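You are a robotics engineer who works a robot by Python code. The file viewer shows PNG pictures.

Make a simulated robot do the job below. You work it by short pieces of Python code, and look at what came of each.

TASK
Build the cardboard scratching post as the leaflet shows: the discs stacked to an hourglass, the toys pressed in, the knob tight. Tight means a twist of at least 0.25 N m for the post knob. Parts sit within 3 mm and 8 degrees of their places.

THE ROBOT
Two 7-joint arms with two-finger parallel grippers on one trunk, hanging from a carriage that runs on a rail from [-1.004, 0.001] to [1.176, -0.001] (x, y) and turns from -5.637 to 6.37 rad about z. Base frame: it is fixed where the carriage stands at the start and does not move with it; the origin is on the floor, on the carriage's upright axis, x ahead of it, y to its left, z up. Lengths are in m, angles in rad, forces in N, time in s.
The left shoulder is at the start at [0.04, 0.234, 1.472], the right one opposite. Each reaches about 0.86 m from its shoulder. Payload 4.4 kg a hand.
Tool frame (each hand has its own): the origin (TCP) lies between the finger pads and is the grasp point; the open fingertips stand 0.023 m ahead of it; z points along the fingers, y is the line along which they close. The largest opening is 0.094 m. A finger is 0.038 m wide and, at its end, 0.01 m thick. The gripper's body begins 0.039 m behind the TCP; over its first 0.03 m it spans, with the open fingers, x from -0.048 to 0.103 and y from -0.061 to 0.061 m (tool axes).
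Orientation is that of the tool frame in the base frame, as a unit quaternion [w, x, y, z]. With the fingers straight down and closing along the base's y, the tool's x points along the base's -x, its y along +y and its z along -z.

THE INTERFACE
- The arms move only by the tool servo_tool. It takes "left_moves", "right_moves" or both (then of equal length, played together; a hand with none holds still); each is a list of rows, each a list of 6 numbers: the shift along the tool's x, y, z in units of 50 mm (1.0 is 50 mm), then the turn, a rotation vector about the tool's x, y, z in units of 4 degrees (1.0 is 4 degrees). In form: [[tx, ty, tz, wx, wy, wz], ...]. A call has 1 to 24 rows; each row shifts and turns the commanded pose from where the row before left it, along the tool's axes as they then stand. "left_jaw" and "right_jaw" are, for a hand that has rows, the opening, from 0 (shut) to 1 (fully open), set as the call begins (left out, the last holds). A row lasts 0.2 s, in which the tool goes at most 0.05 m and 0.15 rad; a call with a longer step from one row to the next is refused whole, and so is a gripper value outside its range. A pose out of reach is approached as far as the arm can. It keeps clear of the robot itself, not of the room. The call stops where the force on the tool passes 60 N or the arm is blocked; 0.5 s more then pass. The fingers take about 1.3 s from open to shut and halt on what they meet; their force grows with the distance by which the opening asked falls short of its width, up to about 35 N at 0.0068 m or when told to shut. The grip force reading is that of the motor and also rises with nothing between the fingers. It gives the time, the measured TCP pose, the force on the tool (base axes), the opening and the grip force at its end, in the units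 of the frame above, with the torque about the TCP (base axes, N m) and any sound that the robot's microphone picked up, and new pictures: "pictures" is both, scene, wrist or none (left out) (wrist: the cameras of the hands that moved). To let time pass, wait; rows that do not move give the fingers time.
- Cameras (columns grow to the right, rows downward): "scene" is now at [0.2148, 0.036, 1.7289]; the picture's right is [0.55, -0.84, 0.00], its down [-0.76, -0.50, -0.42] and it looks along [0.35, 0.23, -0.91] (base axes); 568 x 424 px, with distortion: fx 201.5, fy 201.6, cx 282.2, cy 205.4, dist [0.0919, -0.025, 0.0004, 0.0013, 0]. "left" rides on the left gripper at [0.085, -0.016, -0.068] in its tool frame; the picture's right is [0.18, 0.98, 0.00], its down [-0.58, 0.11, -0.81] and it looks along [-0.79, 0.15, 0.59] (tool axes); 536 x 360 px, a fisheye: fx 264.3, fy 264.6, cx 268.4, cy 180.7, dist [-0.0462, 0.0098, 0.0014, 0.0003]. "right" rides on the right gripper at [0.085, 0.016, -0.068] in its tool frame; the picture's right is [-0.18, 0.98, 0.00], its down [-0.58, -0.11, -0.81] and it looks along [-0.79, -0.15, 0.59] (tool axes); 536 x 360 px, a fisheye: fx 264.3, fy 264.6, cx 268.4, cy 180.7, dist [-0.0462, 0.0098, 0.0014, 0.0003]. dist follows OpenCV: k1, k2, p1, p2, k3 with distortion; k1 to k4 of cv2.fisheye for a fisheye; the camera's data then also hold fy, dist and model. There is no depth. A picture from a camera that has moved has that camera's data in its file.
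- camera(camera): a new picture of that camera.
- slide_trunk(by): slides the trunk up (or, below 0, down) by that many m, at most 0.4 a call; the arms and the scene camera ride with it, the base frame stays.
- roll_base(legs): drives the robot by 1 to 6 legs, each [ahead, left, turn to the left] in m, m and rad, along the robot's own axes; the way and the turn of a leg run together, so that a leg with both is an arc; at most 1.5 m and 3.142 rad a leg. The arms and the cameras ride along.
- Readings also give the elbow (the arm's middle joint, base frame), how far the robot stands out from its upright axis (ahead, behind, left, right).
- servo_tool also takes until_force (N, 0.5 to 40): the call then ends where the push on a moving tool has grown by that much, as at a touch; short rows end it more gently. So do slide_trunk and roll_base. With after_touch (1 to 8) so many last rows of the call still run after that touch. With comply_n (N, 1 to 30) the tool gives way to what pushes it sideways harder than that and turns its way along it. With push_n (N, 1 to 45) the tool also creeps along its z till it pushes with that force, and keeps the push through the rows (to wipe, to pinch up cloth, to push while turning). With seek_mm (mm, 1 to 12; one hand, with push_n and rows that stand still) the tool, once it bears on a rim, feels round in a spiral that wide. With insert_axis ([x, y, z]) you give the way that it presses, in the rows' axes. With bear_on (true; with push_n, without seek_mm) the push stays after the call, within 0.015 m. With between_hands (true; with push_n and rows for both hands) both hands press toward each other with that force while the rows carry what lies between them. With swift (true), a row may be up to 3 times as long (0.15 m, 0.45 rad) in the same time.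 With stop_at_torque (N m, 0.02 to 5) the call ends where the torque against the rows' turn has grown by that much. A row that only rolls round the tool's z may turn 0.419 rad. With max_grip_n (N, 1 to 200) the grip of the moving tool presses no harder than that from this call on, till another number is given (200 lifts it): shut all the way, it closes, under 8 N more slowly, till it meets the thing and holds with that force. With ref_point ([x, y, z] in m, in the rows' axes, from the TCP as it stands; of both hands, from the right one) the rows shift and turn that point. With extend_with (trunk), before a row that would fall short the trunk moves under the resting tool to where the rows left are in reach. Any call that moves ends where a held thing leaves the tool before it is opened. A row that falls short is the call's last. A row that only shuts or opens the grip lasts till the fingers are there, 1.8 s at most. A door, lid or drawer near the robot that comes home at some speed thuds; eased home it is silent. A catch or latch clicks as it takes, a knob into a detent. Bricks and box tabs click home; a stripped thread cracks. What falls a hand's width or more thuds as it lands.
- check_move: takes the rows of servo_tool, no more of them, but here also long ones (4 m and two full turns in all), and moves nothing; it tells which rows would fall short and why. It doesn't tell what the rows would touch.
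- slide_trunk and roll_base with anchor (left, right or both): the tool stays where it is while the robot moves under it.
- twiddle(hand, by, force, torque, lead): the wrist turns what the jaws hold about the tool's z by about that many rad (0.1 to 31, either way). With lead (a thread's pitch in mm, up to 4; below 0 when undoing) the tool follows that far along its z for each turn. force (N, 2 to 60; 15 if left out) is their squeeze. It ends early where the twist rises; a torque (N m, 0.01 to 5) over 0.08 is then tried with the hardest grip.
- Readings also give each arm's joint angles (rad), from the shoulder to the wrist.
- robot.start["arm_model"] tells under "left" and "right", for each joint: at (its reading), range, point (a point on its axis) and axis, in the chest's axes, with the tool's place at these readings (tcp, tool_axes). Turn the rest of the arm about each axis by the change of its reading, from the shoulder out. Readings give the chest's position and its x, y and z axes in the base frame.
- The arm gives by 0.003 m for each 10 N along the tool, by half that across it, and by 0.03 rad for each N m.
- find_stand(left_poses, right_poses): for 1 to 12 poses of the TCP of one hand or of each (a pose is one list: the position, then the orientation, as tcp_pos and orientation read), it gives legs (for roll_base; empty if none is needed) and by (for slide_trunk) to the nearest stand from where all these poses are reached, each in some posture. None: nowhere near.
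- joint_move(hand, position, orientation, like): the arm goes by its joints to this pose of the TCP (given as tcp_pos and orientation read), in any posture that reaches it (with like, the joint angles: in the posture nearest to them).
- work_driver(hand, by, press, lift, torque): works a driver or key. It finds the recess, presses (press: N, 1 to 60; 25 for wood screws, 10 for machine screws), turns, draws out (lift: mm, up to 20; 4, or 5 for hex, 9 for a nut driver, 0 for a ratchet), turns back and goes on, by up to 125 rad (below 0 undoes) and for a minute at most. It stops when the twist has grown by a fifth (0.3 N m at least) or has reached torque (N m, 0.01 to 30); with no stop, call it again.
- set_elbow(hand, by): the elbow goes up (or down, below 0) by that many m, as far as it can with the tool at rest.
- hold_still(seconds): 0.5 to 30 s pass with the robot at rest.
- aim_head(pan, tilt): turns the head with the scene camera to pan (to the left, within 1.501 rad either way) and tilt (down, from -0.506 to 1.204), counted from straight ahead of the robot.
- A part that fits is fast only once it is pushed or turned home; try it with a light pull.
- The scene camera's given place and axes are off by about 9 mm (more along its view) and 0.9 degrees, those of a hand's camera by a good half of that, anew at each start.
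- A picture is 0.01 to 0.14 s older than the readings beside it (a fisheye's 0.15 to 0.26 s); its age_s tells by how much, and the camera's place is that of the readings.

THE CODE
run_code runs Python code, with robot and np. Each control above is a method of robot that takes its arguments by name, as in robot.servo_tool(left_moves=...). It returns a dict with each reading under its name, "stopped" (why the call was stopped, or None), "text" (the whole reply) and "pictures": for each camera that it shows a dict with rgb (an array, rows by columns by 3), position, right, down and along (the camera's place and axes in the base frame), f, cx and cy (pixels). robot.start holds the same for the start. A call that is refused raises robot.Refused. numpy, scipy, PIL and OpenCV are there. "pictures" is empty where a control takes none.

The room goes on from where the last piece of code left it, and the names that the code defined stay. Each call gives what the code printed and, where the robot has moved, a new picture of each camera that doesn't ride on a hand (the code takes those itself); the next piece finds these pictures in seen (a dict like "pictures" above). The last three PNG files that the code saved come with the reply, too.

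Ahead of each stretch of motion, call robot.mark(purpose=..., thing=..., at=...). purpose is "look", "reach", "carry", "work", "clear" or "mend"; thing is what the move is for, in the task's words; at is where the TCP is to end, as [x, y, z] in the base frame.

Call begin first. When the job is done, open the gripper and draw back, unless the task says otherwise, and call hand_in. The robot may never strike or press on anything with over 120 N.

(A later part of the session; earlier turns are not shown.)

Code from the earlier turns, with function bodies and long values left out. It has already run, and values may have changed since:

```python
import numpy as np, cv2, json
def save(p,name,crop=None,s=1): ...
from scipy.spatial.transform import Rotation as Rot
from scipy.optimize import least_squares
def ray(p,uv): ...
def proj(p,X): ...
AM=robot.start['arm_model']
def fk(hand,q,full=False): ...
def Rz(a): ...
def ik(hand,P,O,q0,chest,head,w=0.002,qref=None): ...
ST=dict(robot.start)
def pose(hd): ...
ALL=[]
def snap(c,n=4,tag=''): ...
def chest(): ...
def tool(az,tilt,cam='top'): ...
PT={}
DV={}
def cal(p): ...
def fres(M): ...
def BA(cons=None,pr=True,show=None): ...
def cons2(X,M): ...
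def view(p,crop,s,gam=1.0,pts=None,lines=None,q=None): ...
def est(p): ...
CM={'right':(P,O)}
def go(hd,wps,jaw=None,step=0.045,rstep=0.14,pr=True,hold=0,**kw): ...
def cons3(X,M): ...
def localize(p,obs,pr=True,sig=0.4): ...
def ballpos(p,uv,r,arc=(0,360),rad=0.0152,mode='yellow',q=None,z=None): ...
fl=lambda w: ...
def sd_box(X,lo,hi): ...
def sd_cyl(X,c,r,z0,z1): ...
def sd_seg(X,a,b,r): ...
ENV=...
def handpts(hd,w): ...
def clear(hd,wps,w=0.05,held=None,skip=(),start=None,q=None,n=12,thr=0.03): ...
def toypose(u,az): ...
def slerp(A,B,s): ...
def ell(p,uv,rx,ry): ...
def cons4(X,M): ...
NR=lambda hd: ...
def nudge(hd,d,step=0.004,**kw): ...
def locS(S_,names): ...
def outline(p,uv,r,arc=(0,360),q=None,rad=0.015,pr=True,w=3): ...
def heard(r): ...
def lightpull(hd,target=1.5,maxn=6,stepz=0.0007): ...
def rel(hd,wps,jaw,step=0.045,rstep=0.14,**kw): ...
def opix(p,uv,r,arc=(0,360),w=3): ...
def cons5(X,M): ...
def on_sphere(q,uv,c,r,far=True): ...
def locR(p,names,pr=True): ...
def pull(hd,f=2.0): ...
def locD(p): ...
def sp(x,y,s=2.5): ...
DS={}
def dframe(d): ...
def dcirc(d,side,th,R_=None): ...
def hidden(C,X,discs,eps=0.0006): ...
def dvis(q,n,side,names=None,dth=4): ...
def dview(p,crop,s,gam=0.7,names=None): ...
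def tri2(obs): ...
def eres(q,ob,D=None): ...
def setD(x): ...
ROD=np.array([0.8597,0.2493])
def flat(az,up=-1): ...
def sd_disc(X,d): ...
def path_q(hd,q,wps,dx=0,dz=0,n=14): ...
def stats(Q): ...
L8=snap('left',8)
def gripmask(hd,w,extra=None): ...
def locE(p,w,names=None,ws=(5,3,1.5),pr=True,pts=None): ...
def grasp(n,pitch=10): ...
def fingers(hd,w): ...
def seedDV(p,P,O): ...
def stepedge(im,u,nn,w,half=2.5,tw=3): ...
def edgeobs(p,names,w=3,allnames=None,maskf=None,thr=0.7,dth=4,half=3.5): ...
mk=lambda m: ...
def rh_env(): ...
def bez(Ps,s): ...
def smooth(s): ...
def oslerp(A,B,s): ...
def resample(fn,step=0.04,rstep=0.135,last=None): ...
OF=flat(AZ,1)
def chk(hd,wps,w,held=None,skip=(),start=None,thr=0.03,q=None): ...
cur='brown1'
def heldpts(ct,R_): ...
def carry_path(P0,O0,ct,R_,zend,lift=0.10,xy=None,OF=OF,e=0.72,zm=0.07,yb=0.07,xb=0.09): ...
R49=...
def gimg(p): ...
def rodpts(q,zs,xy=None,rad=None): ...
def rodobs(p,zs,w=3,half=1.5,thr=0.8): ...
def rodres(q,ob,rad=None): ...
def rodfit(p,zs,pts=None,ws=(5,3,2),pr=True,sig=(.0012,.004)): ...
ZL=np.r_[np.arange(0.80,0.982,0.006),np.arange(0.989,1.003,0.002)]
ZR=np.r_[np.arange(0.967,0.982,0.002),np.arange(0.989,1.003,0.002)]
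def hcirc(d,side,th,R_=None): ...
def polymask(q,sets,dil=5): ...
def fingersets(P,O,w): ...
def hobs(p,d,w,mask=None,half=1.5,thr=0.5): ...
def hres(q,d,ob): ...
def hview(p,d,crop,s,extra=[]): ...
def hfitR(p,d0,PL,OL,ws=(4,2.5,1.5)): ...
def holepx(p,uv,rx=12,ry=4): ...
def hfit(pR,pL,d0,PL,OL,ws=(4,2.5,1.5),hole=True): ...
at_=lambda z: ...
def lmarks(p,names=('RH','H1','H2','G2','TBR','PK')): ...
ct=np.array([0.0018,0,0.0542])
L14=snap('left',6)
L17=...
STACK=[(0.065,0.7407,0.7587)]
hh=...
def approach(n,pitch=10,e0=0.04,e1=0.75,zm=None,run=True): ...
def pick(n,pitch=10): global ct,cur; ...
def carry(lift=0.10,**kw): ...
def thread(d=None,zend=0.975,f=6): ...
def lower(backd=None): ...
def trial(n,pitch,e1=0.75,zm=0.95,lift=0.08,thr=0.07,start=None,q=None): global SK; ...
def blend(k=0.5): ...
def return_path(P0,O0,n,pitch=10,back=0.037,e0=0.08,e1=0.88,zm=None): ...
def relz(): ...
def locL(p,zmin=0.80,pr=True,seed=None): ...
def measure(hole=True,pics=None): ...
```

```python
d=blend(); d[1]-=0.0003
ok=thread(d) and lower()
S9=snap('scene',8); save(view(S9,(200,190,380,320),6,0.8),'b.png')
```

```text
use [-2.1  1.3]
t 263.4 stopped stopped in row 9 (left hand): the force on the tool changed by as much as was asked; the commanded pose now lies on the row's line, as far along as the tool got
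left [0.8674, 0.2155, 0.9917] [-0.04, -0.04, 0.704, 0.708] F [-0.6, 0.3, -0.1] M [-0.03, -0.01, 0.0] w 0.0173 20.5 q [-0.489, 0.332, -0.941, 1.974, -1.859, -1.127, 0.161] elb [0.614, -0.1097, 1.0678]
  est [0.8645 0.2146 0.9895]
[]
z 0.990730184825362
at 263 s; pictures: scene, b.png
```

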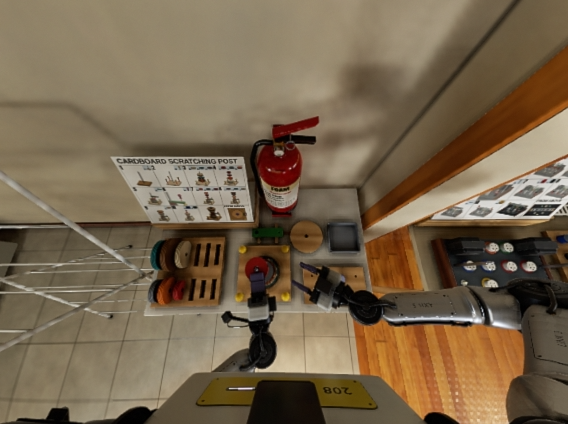

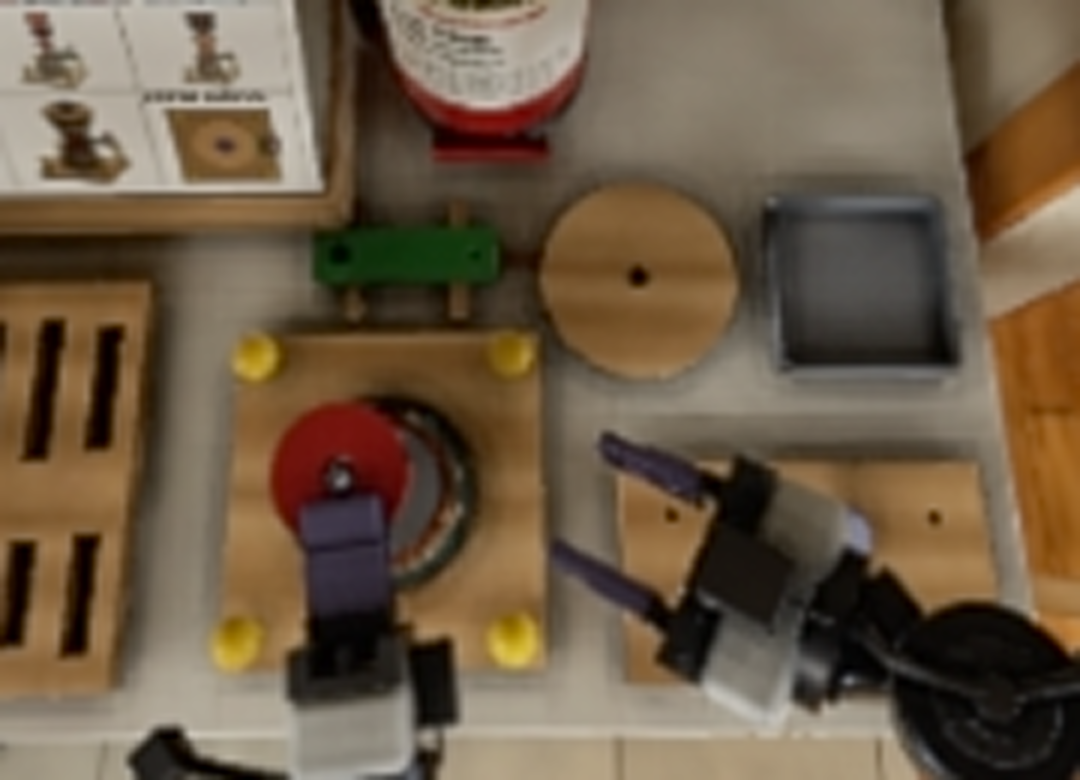

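```python
def measure2():
    pL=snap('left',6); pR=snap('right',6); DV[pR['id']]=DV[measure.v[4]['id']].copy()
    P1,O1=locL(pL,max(0.80,STACK[-1][2]+0.03)); c=P1+O1@ct; print('left est',np.round((c[:2]-ROD)*1000,1),'z %.4f'%c[2],np.round(np.degrees(Rot.from_matrix(O1@OF.T).as_rotvec()),2))
    d0=np.r_[c,DS[cur][3]-0.0002,0.0177,O1[0,1],O1[1,1]]; qR=cal(pR)
    vl=ROD-cal(pL)['position'][:2]; vl/=np.linalg.norm(vl)
    ob=[o for o in hobs(pR,d0,4,None) if abs(o[0])<0.9 and o[2][0]<320]
    s=least_squares(lambda t:hres(qR,d0+np.r_[vl*t[0],0,0,0,0,0],ob),[0.],loss='soft_l1',x_scale=0.001); d0[:2]+=vl*s.x[0]; print('two-view est',np.round((d0[:2]-ROD)*1000,1))
    d=hfit(pR,pL,d0,P1,O1,hole=False,ws=(2,1.5,1.2)); print('ct now',np.round(O1.T@(d[:3]-P1),4))
    measure.v=(P1,O1,d,pL,pR); save(hview(pR,d,(240,0,420,80),6,[rodpts(cal(pR),ZR)]),'b.png'); save(view(pL,(0,0,400,240),2.5,0.8,lines=[rodpts(cal(pL),ZL)]),'c.png'); return d
d=measure2(); blend()
```

```text
rodfit dv [-2.4  0.5 -0.3 -3.6  0.4 -0.7  7.8  3.3] 28 med 0.61 [-0.4  0.1 -0.   0.1  0.3  0.1 -0.3  0.1  0.4 -0.1 -0.1 -0.2]
left est [0.4 1.3] z 0.9902 [0.28 0.   0.55]
two-view est [-0.3  0.1]
disc off [ 0.4 -0.6] z 0.9894 (dzL 0.6) R 35.0 T 18.2 tilt [-0.87  0.56] 85 78 med 0.24 0.71 hole res [0.29 0.1 ] a 8.9
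ct now [ 0.001  -0.0008  0.0347]
use [-0.1 -0.4]
at 263 s; pictures: b.png, c.png
```

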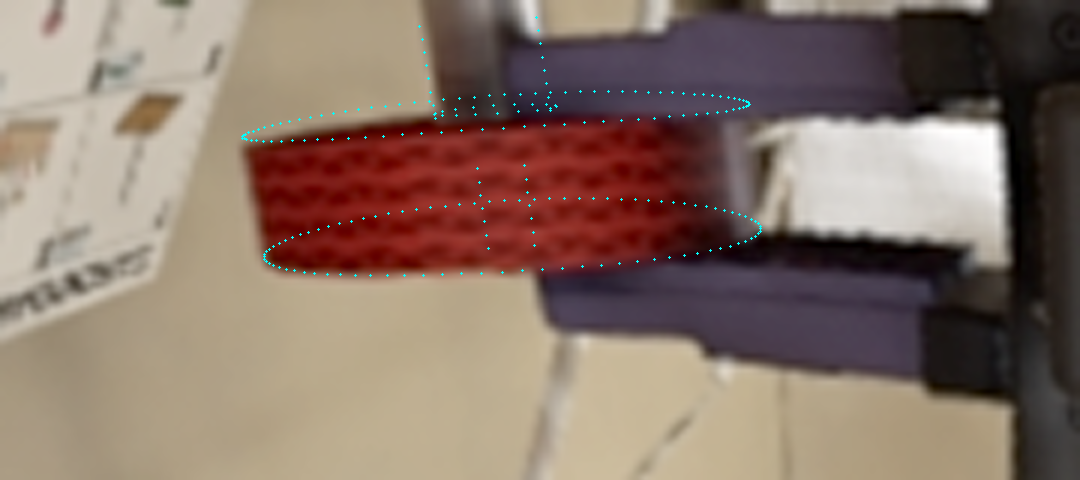

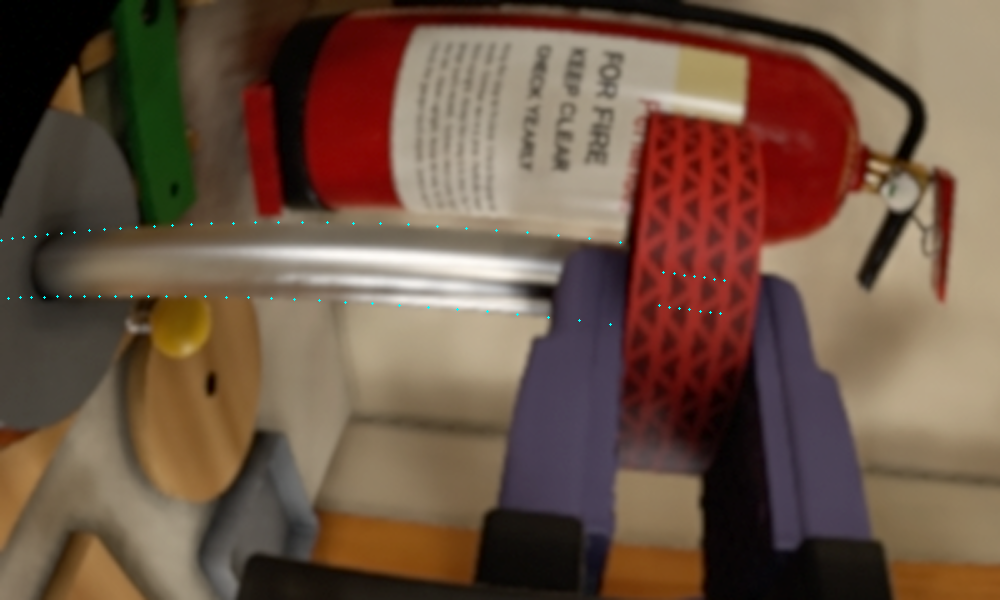

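```python
ok=thread(blend(0.7),zend=0.976,f=6) and lower()
S9=snap('scene',8); save(view(S9,(200,190,380,320),6,0.8),'b.png')
```

```text
use [ 0.1 -0.5]
t 264.6 stopped None
left [0.8666, 0.2142, 0.9789] [-0.04, -0.04, 0.703, 0.709] F [-0.2, -1.5, 0.5] M [0.0, 0.0, 0.0] w 0.0173 20.8 q [-0.476, 0.328, -0.941, 1.927, -1.869, -1.138, 0.201] elb [0.615, -0.1053, 1.0646]
  est [0.8642 0.213  0.9772]
[]
z 0.9766279498732479
t 266.6 stopped None
left [0.8667, 0.2147, 0.8625] [-0.04, -0.04, 0.703, 0.709] F [0.3, -1.5, 0.8] M [0.03, 0.01, 0.03] w 0.0173 20.4 q [-0.356, 0.251, -0.967, 1.473, -1.943, -1.244, 0.532] elb [0.6426, -0.0687, 1.0443]
  est [0.8643 0.2135 0.8608]
[]
t 268.4 stopped None
left [0.8728, 0.1803, 0.8648] [-0.04, -0.04, 0.704, 0.708] F [0.3, -0.4, 0.3] M [0.01, -0.01, -0.01] w 0.0237 0.0 q [-0.407, 0.248, -0.997, 1.468, -1.981, -1.297, 0.541] elb [0.6449, -0.0869, 1.0498]
[]
at 268 s; pictures: scene, a.png, b.png
```

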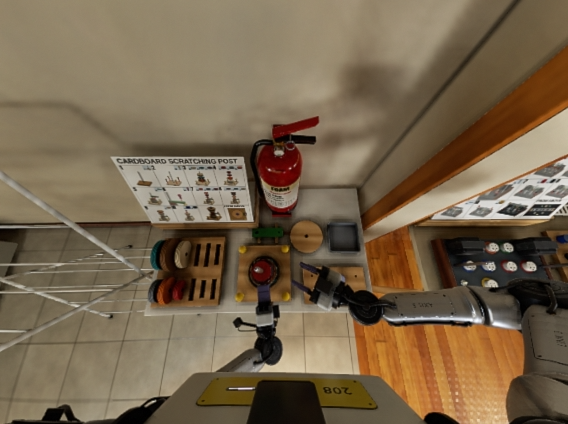

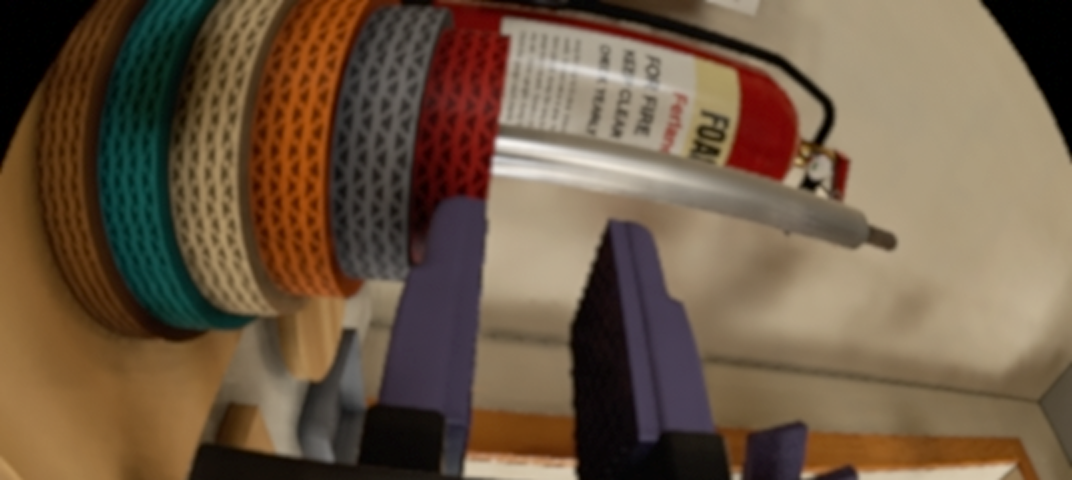

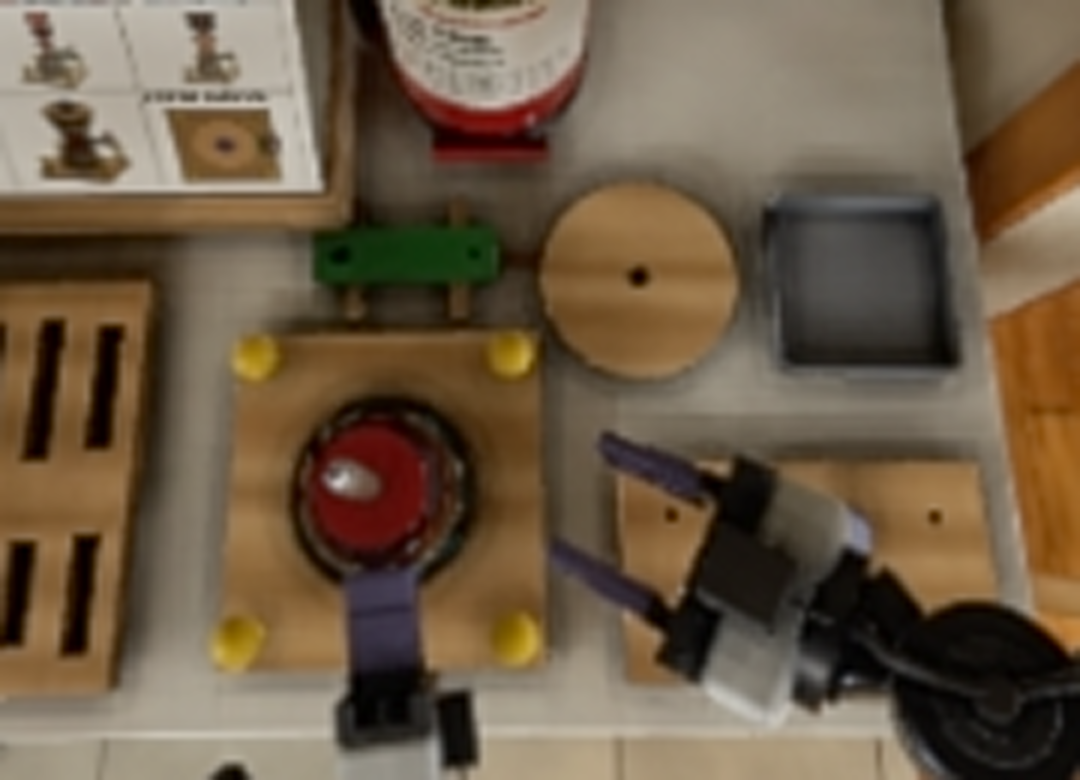

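```python
def boxpts(lo,hi,step=0.005):
    out=[]
    for ax in range(3):
        o=[i for i in range(3) if i!=ax]
        for a in(lo,hi):
            for b_ in(lo,hi):
                for t in np.linspace(lo[ax],hi[ax],max(2,int((hi[ax]-lo[ax])/step)+1)):
                    X=np.zeros(3); X[ax]=t; X[o[0]]=a[o[0]]; X[o[1]]=b_[o[1]]; out.append(X)
    return np.array(out)
GB=boxpts([0.800,0.399,0.728],[0.940,0.439,0.739])
for p in ALL:
    q=cal(p); uv=proj(q,np.array([[0.80,0.419,0.735],[0.94,0.419,0.735]]))
    if p['cam']!='scene' and p['id'] in DV and (uv[:,1]>0).all() and (uv[:,1]<215).all() and (uv[:,0]>0).all() and (uv[:,0]<536).all(): print(p['id'],p['cam'],np.round(q['position'],3),np.round(uv).tolist())
def cropat(p,X,pad=12):
    uv=proj(cal(p),X); return (max(0,int(uv[:,0].min())-pad),max(0,int(uv[:,1].min())-pad),min(p['rgb'].shape[1],int(uv[:,0].max())+pad),min(p['rgb'].shape[0],int(uv[:,1].max())+pad))
for p,fn in((ALL[5],'a.png'),(L14,'b.png'),(L8,'c.png')):
    cr=cropat(p,GB,22); print(cr); save(view(p,cr,8,0.6,lines=[GB]),fn)
```

```text
5 left [0.74  0.189 1.129] [[216.0, 17.0], [139.0, 18.0]]
6 right [1.185 0.211 1.16 ] [[473.0, 50.0], [420.0, 46.0]]
10 left [0.617 0.2   1.119] [[143.0, 28.0], [79.0, 34.0]]
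13 left [0.616 0.199 0.999] [[112.0, 73.0], [44.0, 78.0]]
27 right [0.787 0.027 0.79 ] [[243.0, 105.0], [155.0, 120.0]]
29 right [0.778 0.025 0.775] [[236.0, 117.0], [150.0, 132.0]]
30 right [0.782 0.028 0.77 ] [[239.0, 120.0], [151.0, 135.0]]
43 left [0.616 0.199 0.998] [[111.0, 73.0], [43.0, 78.0]]
45 left [0.616 0.2   0.999] [[112.0, 73.0], [44.0, 78.0]]
55 right [0.958 0.202 0.802] [[409.0, 85.0], [270.0, 100.0]]
57 right [0.971 0.203 0.786] [[404.0, 107.0], [267.0, 112.0]]
74 right [0.951 0.034 0.807] [[352.0, 81.0], [262.0, 90.0]]
76 right [0.952 0.034 0.799] [[355.0, 85.0], [264.0, 94.0]]
82 left [0.618 0.2   0.998] [[112.0, 74.0], [44.0, 79.0]]
83 left [0.627 0.213 0.938] [[99.0, 86.0], [27.0, 90.0]]
84 left [0.628 0.224 0.894] [[84.0, 110.0], [11.0, 111.0]]
85 left [0.628 0.225 0.891] [[82.0, 110.0], [9.0, 112.0]]
99 left [0.588 0.219 0.921] [[68.0, 95.0], [5.0, 100.0]]
105 left [0.669 0.217 0.913] [[120.0, 100.0], [35.0, 102.0]]
106 left [0.669 0.222 0.874] [[109.0, 126.0], [23.0, 123.0]]
110 left [0.586 0.118 0.92 ] [[90.0, 197.0], [31.0, 186.0]]
115 left [0.671 0.107 0.904] [[138.0, 203.0], [63.0, 192.0]]
120 left [0.627 0.104 0.896] [[111.0, 205.0], [44.0, 193.0]]
(114, 0, 239, 49)
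(42, 0, 118, 103)
(16, 37, 139, 111)
at 268 s; pictures: a.png, b.png, c.png
```

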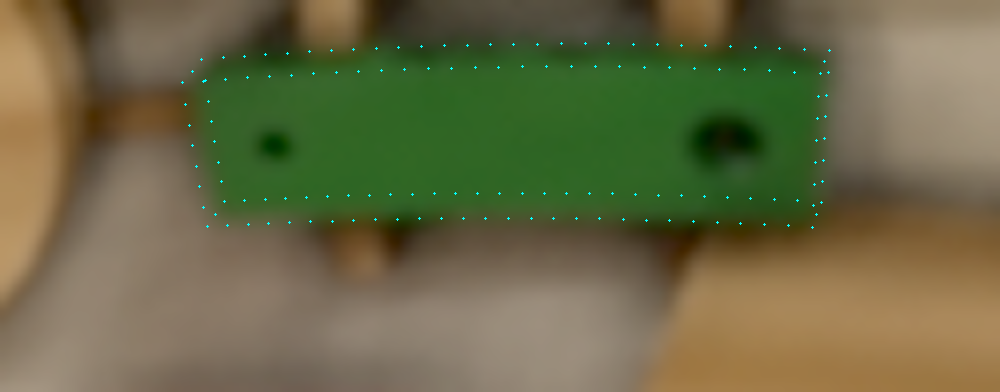

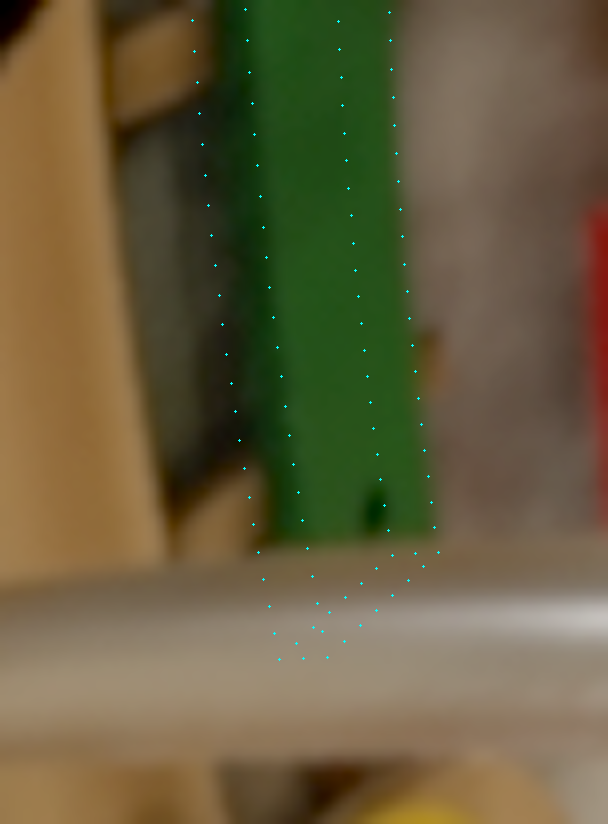

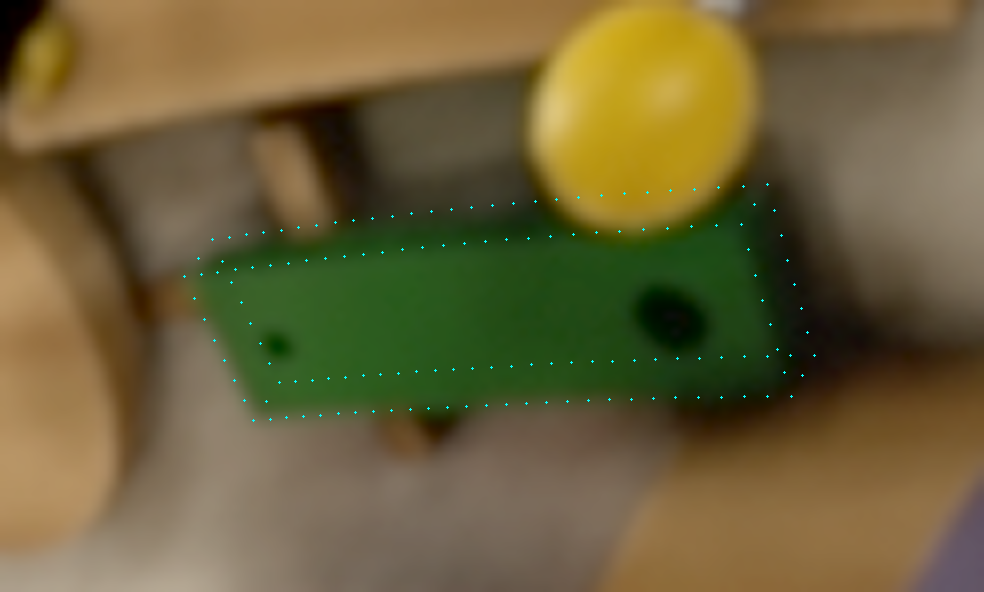

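```python
obs=[(R49,[sp(62,78),sp(110,215),sp(160,335)],[sp(305,70),sp(330,160),sp(352,235)]),(L8,[sp(100,360),sp(50,470),sp(15,580)],[sp(207,400),sp(190,520),sp(170,680)]),(ALL[5],[sp(290,215),sp(240,320),sp(185,460)],[sp(455,210)]),(L17,[sp(700,590-480,2),sp(780,622-480,2)],[sp(740,670-480,2),sp(780,688-480,2)])]
def f(x):
    o=[]
    for p,A,B in obs[:3]:
        q=cal(p)
        for u in A+B:
            d=ray(q,u)[:2]; d=d/np.linalg.norm(d); v=x[:2]-q['position'][:2]; o.append(abs(d[0]*v[1]-d[1]*v[0])-x[2])
    return o
s=least_squares(f,[0.935,0.565,0.06],x_scale=.01,loss='soft_l1',f_scale=0.002); print(s.x,np.round(s.fun*1000,1))
th=np.radians(np.arange(0,360,6)); ring=lambda z:np.c_[s.x[0]+s.x[2]*np.cos(th),s.x[1]+s.x[2]*np.sin(th),np.full(len(th),z)]
locS(S9,['RH','G1','G2','H1','H4'])
save(view(S9,(230,90,330,250),6,0.8,lines=[ring(0.78),ring(0.9),ring(1.05)]),'a.png'); save(view(ALL[5],(40,0,240,360),3,0.8,lines=[ring(0.78),ring(0.9),ring(1.05)]),'b.png')
for X in([0.935,0.45,0.9],[0.8,0.42,0.76],[0.85,0.45,0.76],[0.8,0.42,0.85]): print(X,ENV['ext'](np.array([X])),ENV['leaf'](np.array([X])))
```

```text
[0.932  0.5604 0.0652] [  4.6   2.4   3.1   4.6   3.4   1.3  -6.2  -2.6  -1.2 -28.9 -12.2  -2.3  -3.5  -1.4   3.2   2.3]
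dv [ 0.  -0.1 -0.9 -2.2  0.8  2.7] res [ 0.1 -0.1 -0.1  0.1  0.2  0.2 -0.  -0.1 -0.2 -0.1]
[0.935, 0.45, 0.9] [0.035] [0.101]
[0.8, 0.42, 0.76] [0.1181] [0.025]
[0.85, 0.45, 0.76] [0.063] [0.016]
[0.8, 0.42, 0.85] [0.1181] [0.0464]
at 268 s; pictures: a.png, b.png
```

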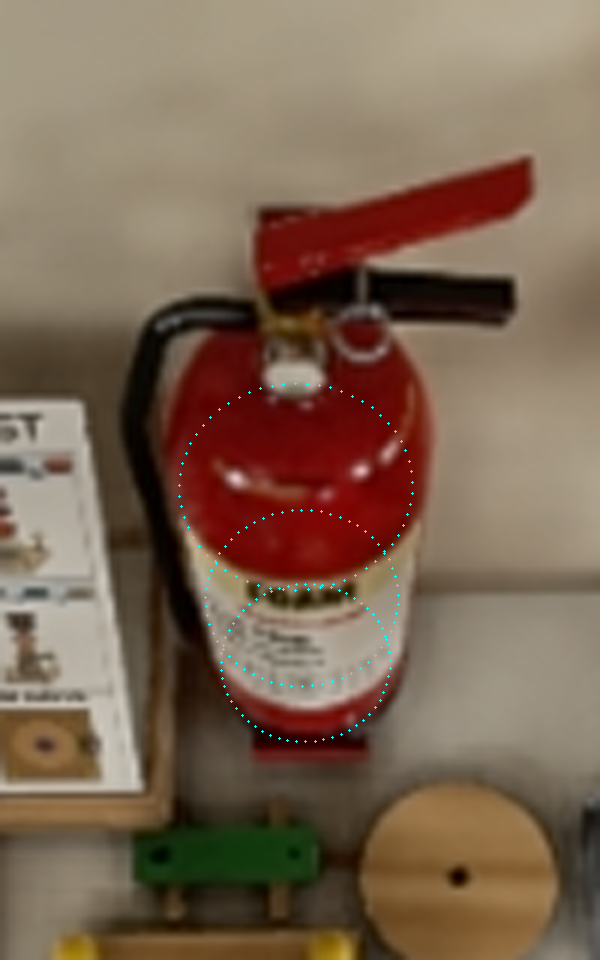

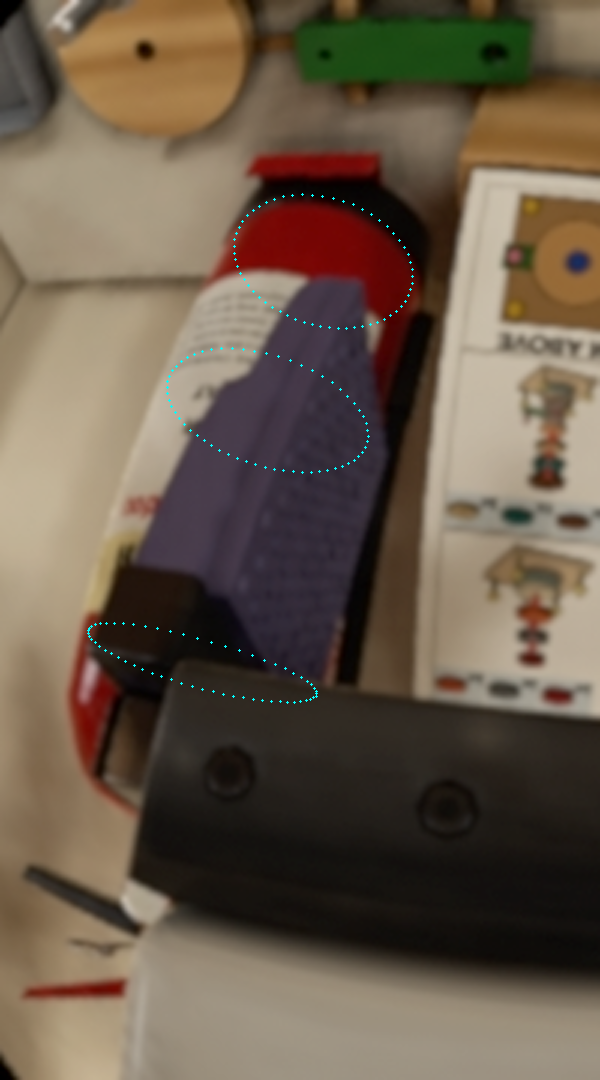

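```python
ENV['ext']=lambda X:np.minimum(sd_cyl(X,[0.935,0.567],0.075,0.74,1.3),sd_box(X,[0.89,0.489,0.735],[0.981,0.6,0.752]))
def lh_env(w=0.024):
    Xl,rl,_=handpts('left',w); Pl,Ol=CM['left']; Wl=Xl@Ol.T+Pl; Wl=np.vstack([Wl,Pl-Ol[:,2]*0.162]); rl=np.r_[rl,0.06]
    ENV['lhand']=lambda X:(np.linalg.norm(X[:,None]-Wl[None],axis=2)-rl).min(1)
lh_env()
CM['right']=est(measure.v[4]); print(CM['right'][0],pose('right')[0]); CM['right']=pose('right')
GA=np.array([PT['G1'][0],PT['G1'][1]+0.0003,0.739]); gyaw=np.degrees(np.arctan2(PT['G2'][1]-PT['G1'][1],PT['G2'][0]-PT['G1'][0])); print(gyaw)
def armpts(hub,O_arm):
    X=np.array([[x,y,z] for x in np.arange(-0.02,0.1201,0.007) for y in(-.02,-.012,0,.012,.02) for z in(0,-0.008) if np.hypot(x,y)>0.012]); return X@O_arm.T+hub
for tilt in(20,30):
    Oa=tool(180+gyaw,tilt,'under'); tipm=GA+Rz(np.radians(gyaw))@[0.051,0,0]; tipm[2]=0.717+0.003+0.019*np.sin(np.radians(tilt)); Ga=tipm-Oa[:,2]*0.023
    P0,O0=CM['right']; pre=Ga+[0.004,0,0.05]
    ctrl=[P0,P0+[0.01,0.05,-0.04],np.array([0.94,0.39,0.93]),pre+[0.005,-0.005,0.06],pre]
    wps=resample(lambda s:(bez(ctrl,s),oslerp(O0,Oa,smooth(s/0.9)*.5+.5*min(1,s/0.9))),0.04,0.14)
    qe=chk('right',wps+[(Ga,Oa)],0.056,thr=0.035)
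    hubt=Oa.T@(GA-Ga); Oarm_t=Oa.T@Rz(np.radians(gyaw)); H=np.c_[armpts(hubt,Oarm_t),np.zeros(len(armpts(hubt,Oarm_t)))]
    Ob=tool(180,tilt,'under'); hub=lambda z:np.r_[ROD,z]-Ob@hubt
    w2=[(Ga+[0,0,0.03],Oa),(Ga+[0.02,-0.04,0.20],Oa),(hub(1.035)+[0.0,0.05,0],Ob),(hub(1.022),Ob)]
    qe=chk('right',w2,0.04,H,start=(Ga,Oa),q=qe,thr=0.035,skip=('green','table'))
    chk('right',[(hub(0.8567),Ob)],0.04,start=w2[-1],q=qe,thr=0.035)
```

```text
[1.0008 0.2263 1.0316] [1.0027 0.2258 1.0328]
0.5127392620095288
10 wps; margin -0.52 (J3) minJ2 -0.39 min|J6| 0.00 q [ 1.04 -0.39 -3.09  0.76  0.42  0.23  1.44] {'jamb': '-0.023 elbow @4', 'ext': '0.017 body @9', 'leaf': '0.015 body @9', 'toyBR': '0.018 body @9', 'green': '-0.008 finger @9', 'plate': '0.018 finger @9', 'table': '0.003 finger @9', 'round': '0.022 cam @9'}
4 wps; margin -0.52 (J3) minJ2 -0.39 min|J6| 0.01 q [ 1.78 -0.19 -2.53  2.23  0.42 -0.57  1.48] {'plate': '0.027 finger @0', 'round': '0.032 cam @0', 'ext': '0.017 body @0', 'leaf': '0.006 held @0', 'toyBR': '0.020 body @0', 'rod': '0.010 held @3'}
1 wps; margin -0.14 (J3) minJ2 -0.20 min|J6| 0.53 q [ 1.35 -0.2  -2.7   1.82  0.24 -0.53  1.43] {'rod': '0.021 body @0', 'lhand': '0.017 finger @0', 'stack': '0.004 finger @0'}
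10 wps; margin -0.07 (J3) minJ2 -0.18 min|J6| 0.01 q [ 0.98 -0.18 -2.63  0.78  0.02  0.21  1.39] {'jamb': '-0.018 elbow @5', 'ext': '0.017 body @9', 'leaf': '0.020 finger @9', 'toyBR': '0.012 body @9', 'green': '-0.008 finger @9', 'plate': '0.018 finger @9', 'table': '0.003 finger @9', 'round': '0.004 cam @9'}
4 wps; margin -0.07 (J3) minJ2 -0.18 min|J6| 0.01 q [ 1.69 -0.04 -2.53  2.27  0.15 -0.61  1.54] {'plate': '0.026 finger @0', 'round': '0.014 cam @0', 'ext': '0.017 body @0', 'leaf': '0.006 held @0', 'toyBR': '0.015 body @0', 'rod': '0.010 held @3'}
1 wps; margin -0.07 (J3) minJ2 -0.04 min|J6| 0.53 q [ 1.28 -0.03 -2.64  1.83 -0.06 -0.53  1.5 ] {'rod': '0.032 finger @0', 'lhand': '0.019 finger @0', 'stack': '0.009 finger @0'}
at 268 s; pictures: none, as the robot has not moved
```

```python
def bodypts(hd,q,w,c=None,hh=None):
    if c is None: c,hh=chest()
    Pc,Oc,pts,axs=fk(hd,q,True); pts=pts@Rz(hh).T+c; axs=axs@Rz(hh).T; Pp=Rz(hh)@Pc+c; Oo=Rz(hh)@Oc; X,r,nm=handpts(hd,w)
    A=np.vstack([pts[5]+axs[5]*t for t in(-.02,0,.02)]+[pts[5]+(pts[3]-pts[5])*t for t in np.linspace(.15,.85,8)]+[pts[3]]+[pts[3]+(pts[1]-pts[3])*t for t in(.25,.5,.75)])
    return np.vstack([X@Oo.T+Pp,A]),np.r_[r,[.05]*3,[.04]*8,.075,[.06]*3],nm+['wrist']*3+['fore']*8+['elbow']+['upper']*3,pts
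def family(hd,P,O,w=0.05,dx=0,dz=0,n=60,seed=0,thr=0.06):
    c,hh=chest(); c=c+[dx,0,dz]; lo,hi=np.array(AM[hd]['range']).T; rng=np.random.default_rng(seed); out=[]
    for i in range(n):
        q0=lo+(hi-lo)*rng.random(7); q,e,pts=ik(hd,P,O,q0,c,hh,w=0.0003)
        if e<0.001 and not any(np.abs(q-o).max()<0.22 for o in out): out.append(q)
    out.sort(key=lambda q:(np.sign(q[5]),q[2]))
    for q in out:
        W,rr,N,pts=bodypts(hd,q,w,c,hh); k=len(W)-15; b_={}
        for e,f in ENV.items():
            if e==hd[0]+'hand': continue
            d=(f(W)-rr)[k:]; j=d.argmin()
            if d[j]<thr: b_[e]='%.3f %s'%(d[j],N[k+j])
        print(np.round(q,2),'m %.2f'%np.minimum(q-lo,hi-q).min(),'elbow',np.round(pts[3],2),b_)
    return out
print(AM['right']['range'], ST['right_joint angles'])
tilt=20; Oa=tool(180+gyaw,tilt,'under'); tipm=GA+Rz(np.radians(gyaw))@[0.051,0,0]; tipm[2]=0.717+0.003+0.019*np.sin(np.radians(tilt)); Ga=tipm-Oa[:,2]*0.023
hubt=Oa.T@(GA-Ga); Ob=tool(180,tilt,'under'); hub=lambda z:np.r_[ROD,z]-Ob@hubt
print('pick'); F1=family('right',Ga,Oa); print('top'); F2=family('right',hub(1.022),Ob)
```

```text
[[-1.15192, 2.96706], [-0.40143, 2.56563], [-2.56563, 2.56563], [0.03491, 2.51327], [-2.86234, 2.86234], [-2.00713, 2.00713], [-3.00197, 3.00197]] [0.581, 0.883, -1.829, 2.314, -0.979, -0.539, 1.501]
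pick
[ 0.85 -0.09 -2.13  0.76  1.6  -0.47 -0.67] m 0.31 elbow [1.13 0.31 1.14] {'ext': '0.007 wrist', 'leaf': '0.039 wrist'}
[ 0.71 -0.04 -1.72  0.76  1.23 -0.64 -0.72] m 0.36 elbow [1.14 0.28 1.11] {'ext': '0.007 wrist', 'leaf': '0.038 wrist'}
[ 0.51 -0.06 -1.17  0.76  0.82 -0.84 -0.9 ] m 0.34 elbow [1.13 0.23 1.08] {'ext': '0.010 wrist', 'leaf': '0.035 wrist'}
[ 0.36 -0.18 -0.67  0.76  0.45 -0.97 -1.12] m 0.23 elbow [1.1  0.19 1.06] {'ext': '0.014 wrist', 'leaf': '0.033 wrist'}
[ 0.31 -0.26 -0.41  0.76  0.25 -1.01 -1.25] m 0.14 elbow [1.08 0.17 1.06] {'ext': '0.017 wrist', 'leaf': '0.032 wrist'}
[ 0.28 -0.36 -0.14  0.76  0.04 -1.02 -1.39] m 0.04 elbow [1.05 0.16 1.07] {'ext': '0.019 wrist', 'leaf': '0.032 wrist'}
[ 0.97 -0.2  -2.54  0.76 -1.01  0.3   2.34] m 0.03 elbow [1.1  0.32 1.17] {'ext': '0.009 wrist', 'leaf': '0.037 wrist'}
[ 0.77 -0.05 -1.89  0.76 -1.77  0.57  2.46] m 0.35 elbow [1.14 0.29 1.12] {'ext': '0.007 wrist', 'leaf': '0.038 wrist'}
[ 0.66 -0.03 -1.58  0.76 -2.02  0.7   2.39] m 0.37 elbow [1.14 0.27 1.1 ] {'ext': '0.008 wrist', 'leaf': '0.037 wrist'}
[ 0.56 -0.05 -1.31  0.76 -2.23  0.8   2.29] m 0.36 elbow [1.14 0.24 1.08] {'ext': '0.009 wrist', 'leaf': '0.036 wrist'}
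[ 0.32 -0.23 -0.49  0.76 -2.83  1.    1.93] m 0.03 elbow [1.08 0.18 1.06] {'ext': '0.016 wrist', 'leaf': '0.032 wrist'}
top
[ 1.79 -0.2  -2.54  2.23  0.41 -0.56  1.5 ] m 0.03 elbow [1.09 0.4  1.45] {}
[ 1.61  0.01 -2.37  2.23  0.66 -0.72  1.06] m 0.19 elbow [1.17 0.41 1.39] {}
[ 1.39  0.2  -2.16  2.23  0.77 -0.94  0.73] m 0.28 elbow [1.23 0.4  1.31] {'jamb': '0.016 elbow'}
[ 0.75  0.38 -1.54  2.23  0.73 -1.45  0.16] m 0.28 elbow [1.3  0.28 1.13] {'jamb': '0.059 elbow'}
[ 0.29  0.27 -1.1   2.23  0.54 -1.75 -0.24] m 0.26 elbow [1.26 0.16 1.05] {}
[ 0.05  0.1  -0.86  2.23  0.35 -1.89 -0.55] m 0.11 elbow [1.2  0.07 1.02] {}
[-0.1  -0.04 -0.72  2.23  0.18 -1.95 -0.79] m 0.05 elbow [1.15 0.02 1.02] {}
[-0.33 -0.36 -0.51  2.23 -0.16 -1.96 -1.27] m 0.04 elbow [ 1.03 -0.05  1.06] {}
[ 1.79 -0.2  -2.54  2.23 -2.73  0.56 -1.64] m 0.03 elbow [1.09 0.4  1.45] {}
[ 1.68 -0.06 -2.43  2.23 -2.55  0.66 -1.95] m 0.13 elbow [1.15 0.41 1.41] {}
[ 1.52  0.1  -2.29  2.23 -2.42  0.82 -2.24] m 0.28 elbow [1.2  0.41 1.36] {'jamb': '0.049 elbow'}
[ 0.99  0.36 -1.78  2.23 -2.36  1.27 -2.79] m 0.21 elbow [1.29 0.33 1.19] {'jamb': '0.009 elbow'}
[ 0.37  0.3  -1.17  2.23 -2.56  1.7   2.97] m 0.03 elbow [1.27 0.18 1.06] {}
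[ 0.01  0.07 -0.83  2.23 -2.83  1.91  2.54] m 0.03 elbow [1.19 0.06 1.02] {}
at 268 s; pictures: none, as the robot has not moved
```

```python
print('left pick'); F3=family('left',Ga,Oa,n=40); 
P0,O0=CM['right']
for tilt,D in((20,0.051),(12,0.060)):
  Oa=tool(180+gyaw,tilt,'under'); tipm=GA+Rz(np.radians(gyaw))@[D,0,0]; tipm[2]=0.717+0.003+0.019*np.sin(np.radians(tilt)); Ga=tipm-Oa[:,2]*0.023; pre=Ga+[0.004,0,0.05]
  for azm in(150,120):
    Om=tool(azm,25,'under'); Pm=np.array([1.0,0.27,0.93])
    ctrl=[P0,P0+[0.01,0.0,-0.06],np.array([1.02,0.26,0.90]),np.array([0.94,0.38,0.90]),pre+[0.005,-0.005,0.05],pre]
    def fn(s):
        O=oslerp(O0,Om,smooth(s/0.5)*.4+.6*min(1,s/0.5)); O=oslerp(O,Oa,smooth((s-0.3)/0.6)); return bez(ctrl,s),O
    wps=resample(fn,0.04,0.14); print(tilt,azm)
    qe=chk('right',wps+[(Ga,Oa)],0.056,thr=0.035,skip=('green','table')); print(Rz(hh)@fk('right',qe,True)[2][3]+chest()[0])
```

```text
left pick
[ 0.9  -0.   -2.19  0.88  1.16 -1.07  2.9 ] m 0.10 elbow [0.74 0.32 1.15] {'ext': '0.003 wrist', 'leaf': '0.045 wrist', 'toyBR': '0.052 wrist'}
[ 0.66  0.07 -1.59  0.88  0.66 -1.29  2.71] m 0.29 elbow [0.72 0.27 1.1 ] {'rod': '0.055 fore', 'ext': '0.004 wrist', 'leaf': '0.042 wrist', 'toyBR': '0.051 wrist'}
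[ 0.48  0.04 -1.14  0.88  0.28 -1.39  2.52] m 0.44 elbow [0.73 0.23 1.07] {'rod': '0.027 fore', 'ext': '0.007 wrist', 'leaf': '0.039 wrist', 'toyBR': '0.051 wrist'}
[ 0.33 -0.08 -0.69  0.88 -0.12 -1.41  2.29] m 0.32 elbow [0.77 0.18 1.05] {'rod': '-0.007 fore', 'ext': '0.010 wrist', 'leaf': '0.036 wrist', 'toyBR': '0.052 wrist'}
[ 0.22 -0.37  0.02  0.88 -0.76 -1.26  1.97] m 0.03 elbow [0.85 0.15 1.06] {'rod': '-0.023 fore', 'ext': '0.016 wrist', 'leaf': '0.033 wrist', 'toyBR': '0.054 wrist', 'rhand': '0.056 elbow'}
[ 1.01 -0.11 -2.54  0.88 -1.67  0.9  -0.19] m 0.03 elbow [0.78 0.34 1.18] {'ext': '0.003 wrist', 'leaf': '0.046 wrist', 'toyBR': '0.052 wrist'}
[ 0.92 -0.02 -2.24  0.88 -1.94  1.04 -0.23] m 0.33 elbow [0.75 0.33 1.15] {'ext': '0.003 wrist', 'leaf': '0.046 wrist', 'toyBR': '0.052 wrist'}
[ 0.52  0.05 -1.25  0.88 -2.77  1.37 -0.57] m 0.09 elbow [0.73 0.24 1.08] {'rod': '0.034 fore', 'ext': '0.006 wrist', 'leaf': '0.040 wrist', 'toyBR': '0.051 wrist'}
[ 0.28 -0.16 -0.49  0.88  2.83  1.39 -0.95] m 0.03 elbow [0.79 0.17 1.05] {'rod': '-0.022 fore', 'ext': '0.012 wrist', 'leaf': '0.035 wrist', 'toyBR': '0.052 wrist'}
20 150
12 wps; margin -0.91 (J3) minJ2 -0.53 min|J6| 0.00 q [ 1.01 -0.53 -3.47  0.76  1.17  0.34  1.05] {'jamb': '-0.014 elbow @6', 'toyBR': '0.018 body @11', 'ext': '0.008 wrist @10', 'leaf': '0.015 body @11', 'plate': '0.018 finger @11', 'round': '0.022 cam @11'}
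[1.006  0.3021 1.1968]
20 120
15 wps; margin 0.20 (J4) minJ2 -0.10 min|J6| 0.42 q [ 0.87 -0.1  -2.18  0.76  1.65 -0.45 -0.67] {'jamb': '0.011 elbow @9', 'toyBR': '0.018 body @14', 'ext': '0.003 wrist @13', 'leaf': '0.015 body @14', 'plate': '0.018 finger @14', 'round': '0.022 cam @14'}
[1.1224 0.3081 1.1432]
12 150
13 wps; margin -0.02 (J3) minJ2 -0.20 min|J6| 0.36 q [ 0.94 -0.2  -2.43  0.73  1.76 -0.47 -0.54] {'jamb': '-0.014 elbow @6', 'toyBR': '0.020 finger @10', 'ext': '0.003 wrist @11', 'leaf': '0.013 body @12', 'plate': '0.018 finger @12', 'round': '0.035 cam @12'}
[1.0927 0.3161 1.1613]
12 120
16 wps; margin 0.20 (J4) minJ2 -0.12 min|J6| 0.54 q [ 0.85 -0.12 -2.12  0.73  1.44 -0.6  -0.53] {'jamb': '0.013 elbow @9', 'toyBR': '0.020 body @15', 'ext': '0.003 wrist @14', 'leaf': '0.013 body @15', 'plate': '0.018 finger @15', 'round': '0.035 cam @15'}
[1.113  0.3032 1.1403]
at 268 s; pictures: none, as the robot has not moved
```

```python
def chkq(hd,q0,q1,w,thr=0.05,n=30,skip=()):
    best={}; path=[]
    for s in np.linspace(0,1,n):
        q=np.array(q0)+(np.array(q1)-q0)*s; W,rr,N,pts=bodypts(hd,q,w); c,hh=chest(); path.append(Rz(hh)@fk(hd,q)[0]+c)
        for e,f in ENV.items():
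            if e==hd[0]+'hand' or e in skip: continue
            d=f(W)-rr; j=d.argmin()
            if d[j]<thr and (e not in best or d[j]<best[e][0]): best[e]=(d[j],N[j],s)
    print({e:'%.3f %s @%.2f'%v for e,v in best.items()}); print(np.round(path[::4],3).tolist())
tilt=18; D=0.053
Oa=tool(180+gyaw,tilt,'under'); tipm=GA+Rz(np.radians(gyaw))@[D,0,0]; tipm[2]=0.717+0.004+0.019*np.sin(np.radians(tilt)); Ga=tipm-Oa[:,2]*0.023
hubt=Oa.T@(GA-Ga); Ob=tool(180,tilt,'under'); hub=lambda z:np.r_[ROD,z]-Ob@hubt
c,hh=chest(); qn=np.array(ST['right_joint angles'])
pre=Ga+[0.006,-0.008,0.07]
for like in([0.3,-0.05,-0.6,1.2,0.4,-1.3,-1.1],[0.4,0.0,-0.9,1.2,0.6,-1.2,-0.9]):
    qp,e,pts=ik('right',pre,Oa,like,c,hh,w=0.0003); print(np.round(qp,2),e,np.round(pts[3],3)); chkq('right',qn,qp,0.056)
    qe=chk('right',[(Ga+[0,0,0.03],Oa),(Ga,Oa)],0.056,start=(pre,Oa),q=qp,thr=0.03,skip=('green',))
    H=np.c_[armpts(hubt,Oa.T@Rz(np.radians(gyaw))),np.zeros(len(armpts(hubt,Oarm_t)))]
    ctrl=[Ga+[0,0,0.02],Ga+[0.0,-0.02,0.10],hub(1.0)+[0.01,0.11,0],hub(1.05)+[0,0.05,0],hub(1.028)]
    w2=[(Ga+[0,0,0.02],Oa)]+resample(lambda s:(bez(ctrl,s),oslerp(Oa,Ob,s)),0.035)+[(hub(1.021),Ob)]
    qe=chk('right',w2,0.04,H,start=(Ga,Oa),q=qe,thr=0.035,skip=('green','table'))
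    chk('right',[(hub(0.8567),Ob)],0.04,start=w2[-1],q=qe,thr=0.035)
```

```text
[ 0.25 -0.12 -0.64  1.18  0.32 -1.27 -1.01] 6.701006581624793e-08 [1.122 0.152 1.043]
{'ext': '-0.032 finger @0.69', 'leaf': '0.026 finger @1.00', 'toyBR': '0.040 finger @1.00'}
[[1.003, 0.226, 1.033], [0.979, 0.3, 1.005], [0.962, 0.369, 0.983], [0.953, 0.426, 0.961], [0.95, 0.464, 0.932], [0.944, 0.477, 0.896], [0.928, 0.463, 0.858], [0.897, 0.424, 0.825]]
2 wps; margin 0.20 (J2) minJ2 -0.20 min|J6| 1.00 q [ 0.35 -0.2  -0.62  0.76  0.36 -1.   -1.11] {'ext': '0.013 wrist @0', 'leaf': '0.014 body @1', 'toyBR': '0.020 body @1', 'plate': '0.018 finger @1', 'table': '0.004 finger @1', 'round': '0.026 cam @1'}
13 wps; margin 0.01 (J6) minJ2 -0.20 min|J6| 1.00 q [-0.05  0.   -0.77  2.23  0.21 -1.97 -0.71] {'plate': '0.027 finger @0', 'round': '0.033 held @0', 'ext': '0.013 wrist @0', 'leaf': '0.006 held @0', 'toyBR': '0.021 body @0', 'rod': '0.010 held @12'}
1 wps; margin 0.04 (J6) minJ2 0.00 min|J6| 1.45 q [-0.12  0.09 -0.77  1.82  0.21 -1.45 -0.82] {'rod': '0.020 body @0', 'lhand': '0.018 finger @0', 'stack': '0.006 finger @0'}
[ 0.37  0.01 -0.91  1.18  0.53 -1.19 -0.82] 5.773043977183504e-08 [1.161 0.189 1.053]
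{'ext': '-0.005 finger @0.72', 'toyBR': '0.040 finger @0.97', 'leaf': '0.026 finger @1.00'}
[[1.003, 0.226, 1.033], [0.986, 0.291, 0.995], [0.973, 0.351, 0.962], [0.963, 0.401, 0.932], [0.955, 0.435, 0.902], [0.944, 0.45, 0.872], [0.925, 0.444, 0.843], [0.895, 0.42, 0.822]]
2 wps; margin 0.28 (J2) minJ2 -0.12 min|J6| 0.94 q [ 0.42 -0.12 -0.91  0.76  0.57 -0.94 -0.98] {'ext': '0.010 wrist @0', 'leaf': '0.014 body @1', 'toyBR': '0.020 body @1', 'plate': '0.018 finger @1', 'table': '0.004 finger @1', 'round': '0.026 cam @1'}
13 wps; margin 0.12 (J6) minJ2 -0.12 min|J6| 0.94 q [ 0.17  0.19 -0.98  2.23  0.44 -1.86 -0.38] {'plate': '0.027 finger @0', 'round': '0.033 held @0', 'ext': '0.010 wrist @0', 'leaf': '0.006 held @0', 'toyBR': '0.021 body @0', 'rod': '0.010 held @12'}
1 wps; margin 0.14 (J6) minJ2 0.19 min|J6| 1.37 q [ 0.08  0.25 -1.04  1.82  0.35 -1.37 -0.54] {'rod': '0.020 body @0', 'lhand': '0.018 finger @0', 'stack': '0.006 finger @0'}
at 268 s; pictures: none, as the robot has not moved
```

```python
for Pm,Om,like in(([0.965,0.32,0.90],tool(175,20,'under'),[0.15,0.2,-0.85,1.7,0.45,-1.4,-0.6]),([0.955,0.345,0.88],tool(180,18,'under'),[0.2,0.15,-0.85,1.6,0.45,-1.4,-0.65])):
    Pm=np.array(Pm); qp,e,pts=ik('right',Pm,Om,like,c,hh,w=0.0003); print(np.round(qp,2),e,np.round(pts[3],3)); chkq('right',qn,qp,0.056,thr=0.07)
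    pre=Ga+[0.004,-0.002,0.04]; w1=resample(lambda s:(bez([Pm,pre+[0.01,-0.01,0.05],pre],s),oslerp(Om,Oa,s)),0.03)
    qe=chk('right',w1+[(Ga,Oa)],0.056,start=(Pm,Om),q=qp,thr=0.03,skip=('green',))
```

```text
[ 0.12  0.28 -0.84  1.86  0.48 -1.43 -0.61] 7.428258180719179e-08 [1.264 0.098 1.034]
{'stack': '0.061 finger @1.00', 'toyBR': '0.065 finger @1.00'}
[[1.003, 0.226, 1.033], [0.99, 0.271, 1.018], [0.984, 0.308, 1.001], [0.981, 0.336, 0.981], [0.98, 0.351, 0.958], [0.979, 0.354, 0.936], [0.975, 0.345, 0.916], [0.967, 0.326, 0.902]]
7 wps; margin 0.28 (J2) minJ2 -0.12 min|J6| 0.94 q [ 0.42 -0.12 -0.89  0.76  0.56 -0.94 -0.99] {'toyBR': '0.015 finger @3', 'ext': '0.011 wrist @6', 'leaf': '0.014 body @6', 'plate': '0.018 finger @6', 'table': '0.004 finger @6', 'round': '0.026 cam @6'}
[ 0.19  0.23 -0.86  1.71  0.5  -1.42 -0.72] 6.362438996297696e-08 [1.246 0.124 1.036]
{'ext': '0.070 finger @0.69', 'toyBR': '0.045 finger @1.00', 'stack': '0.058 finger @1.00'}
[[1.003, 0.226, 1.033], [0.991, 0.276, 1.013], [0.984, 0.319, 0.992], [0.981, 0.353, 0.969], [0.979, 0.373, 0.944], [0.977, 0.378, 0.919], [0.971, 0.37, 0.898], [0.959, 0.351, 0.882]]
6 wps; margin 0.27 (J2) minJ2 -0.13 min|J6| 0.95 q [ 0.41 -0.13 -0.87  0.76  0.55 -0.95 -1.  ] {'toyBR': '0.013 finger @2', 'ext': '0.012 wrist @5', 'leaf': '0.014 body @5', 'plate': '0.018 finger @5', 'table': '0.004 finger @5', 'round': '0.026 cam @5'}
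at 268 s; pictures: none, as the robot has not moved
```

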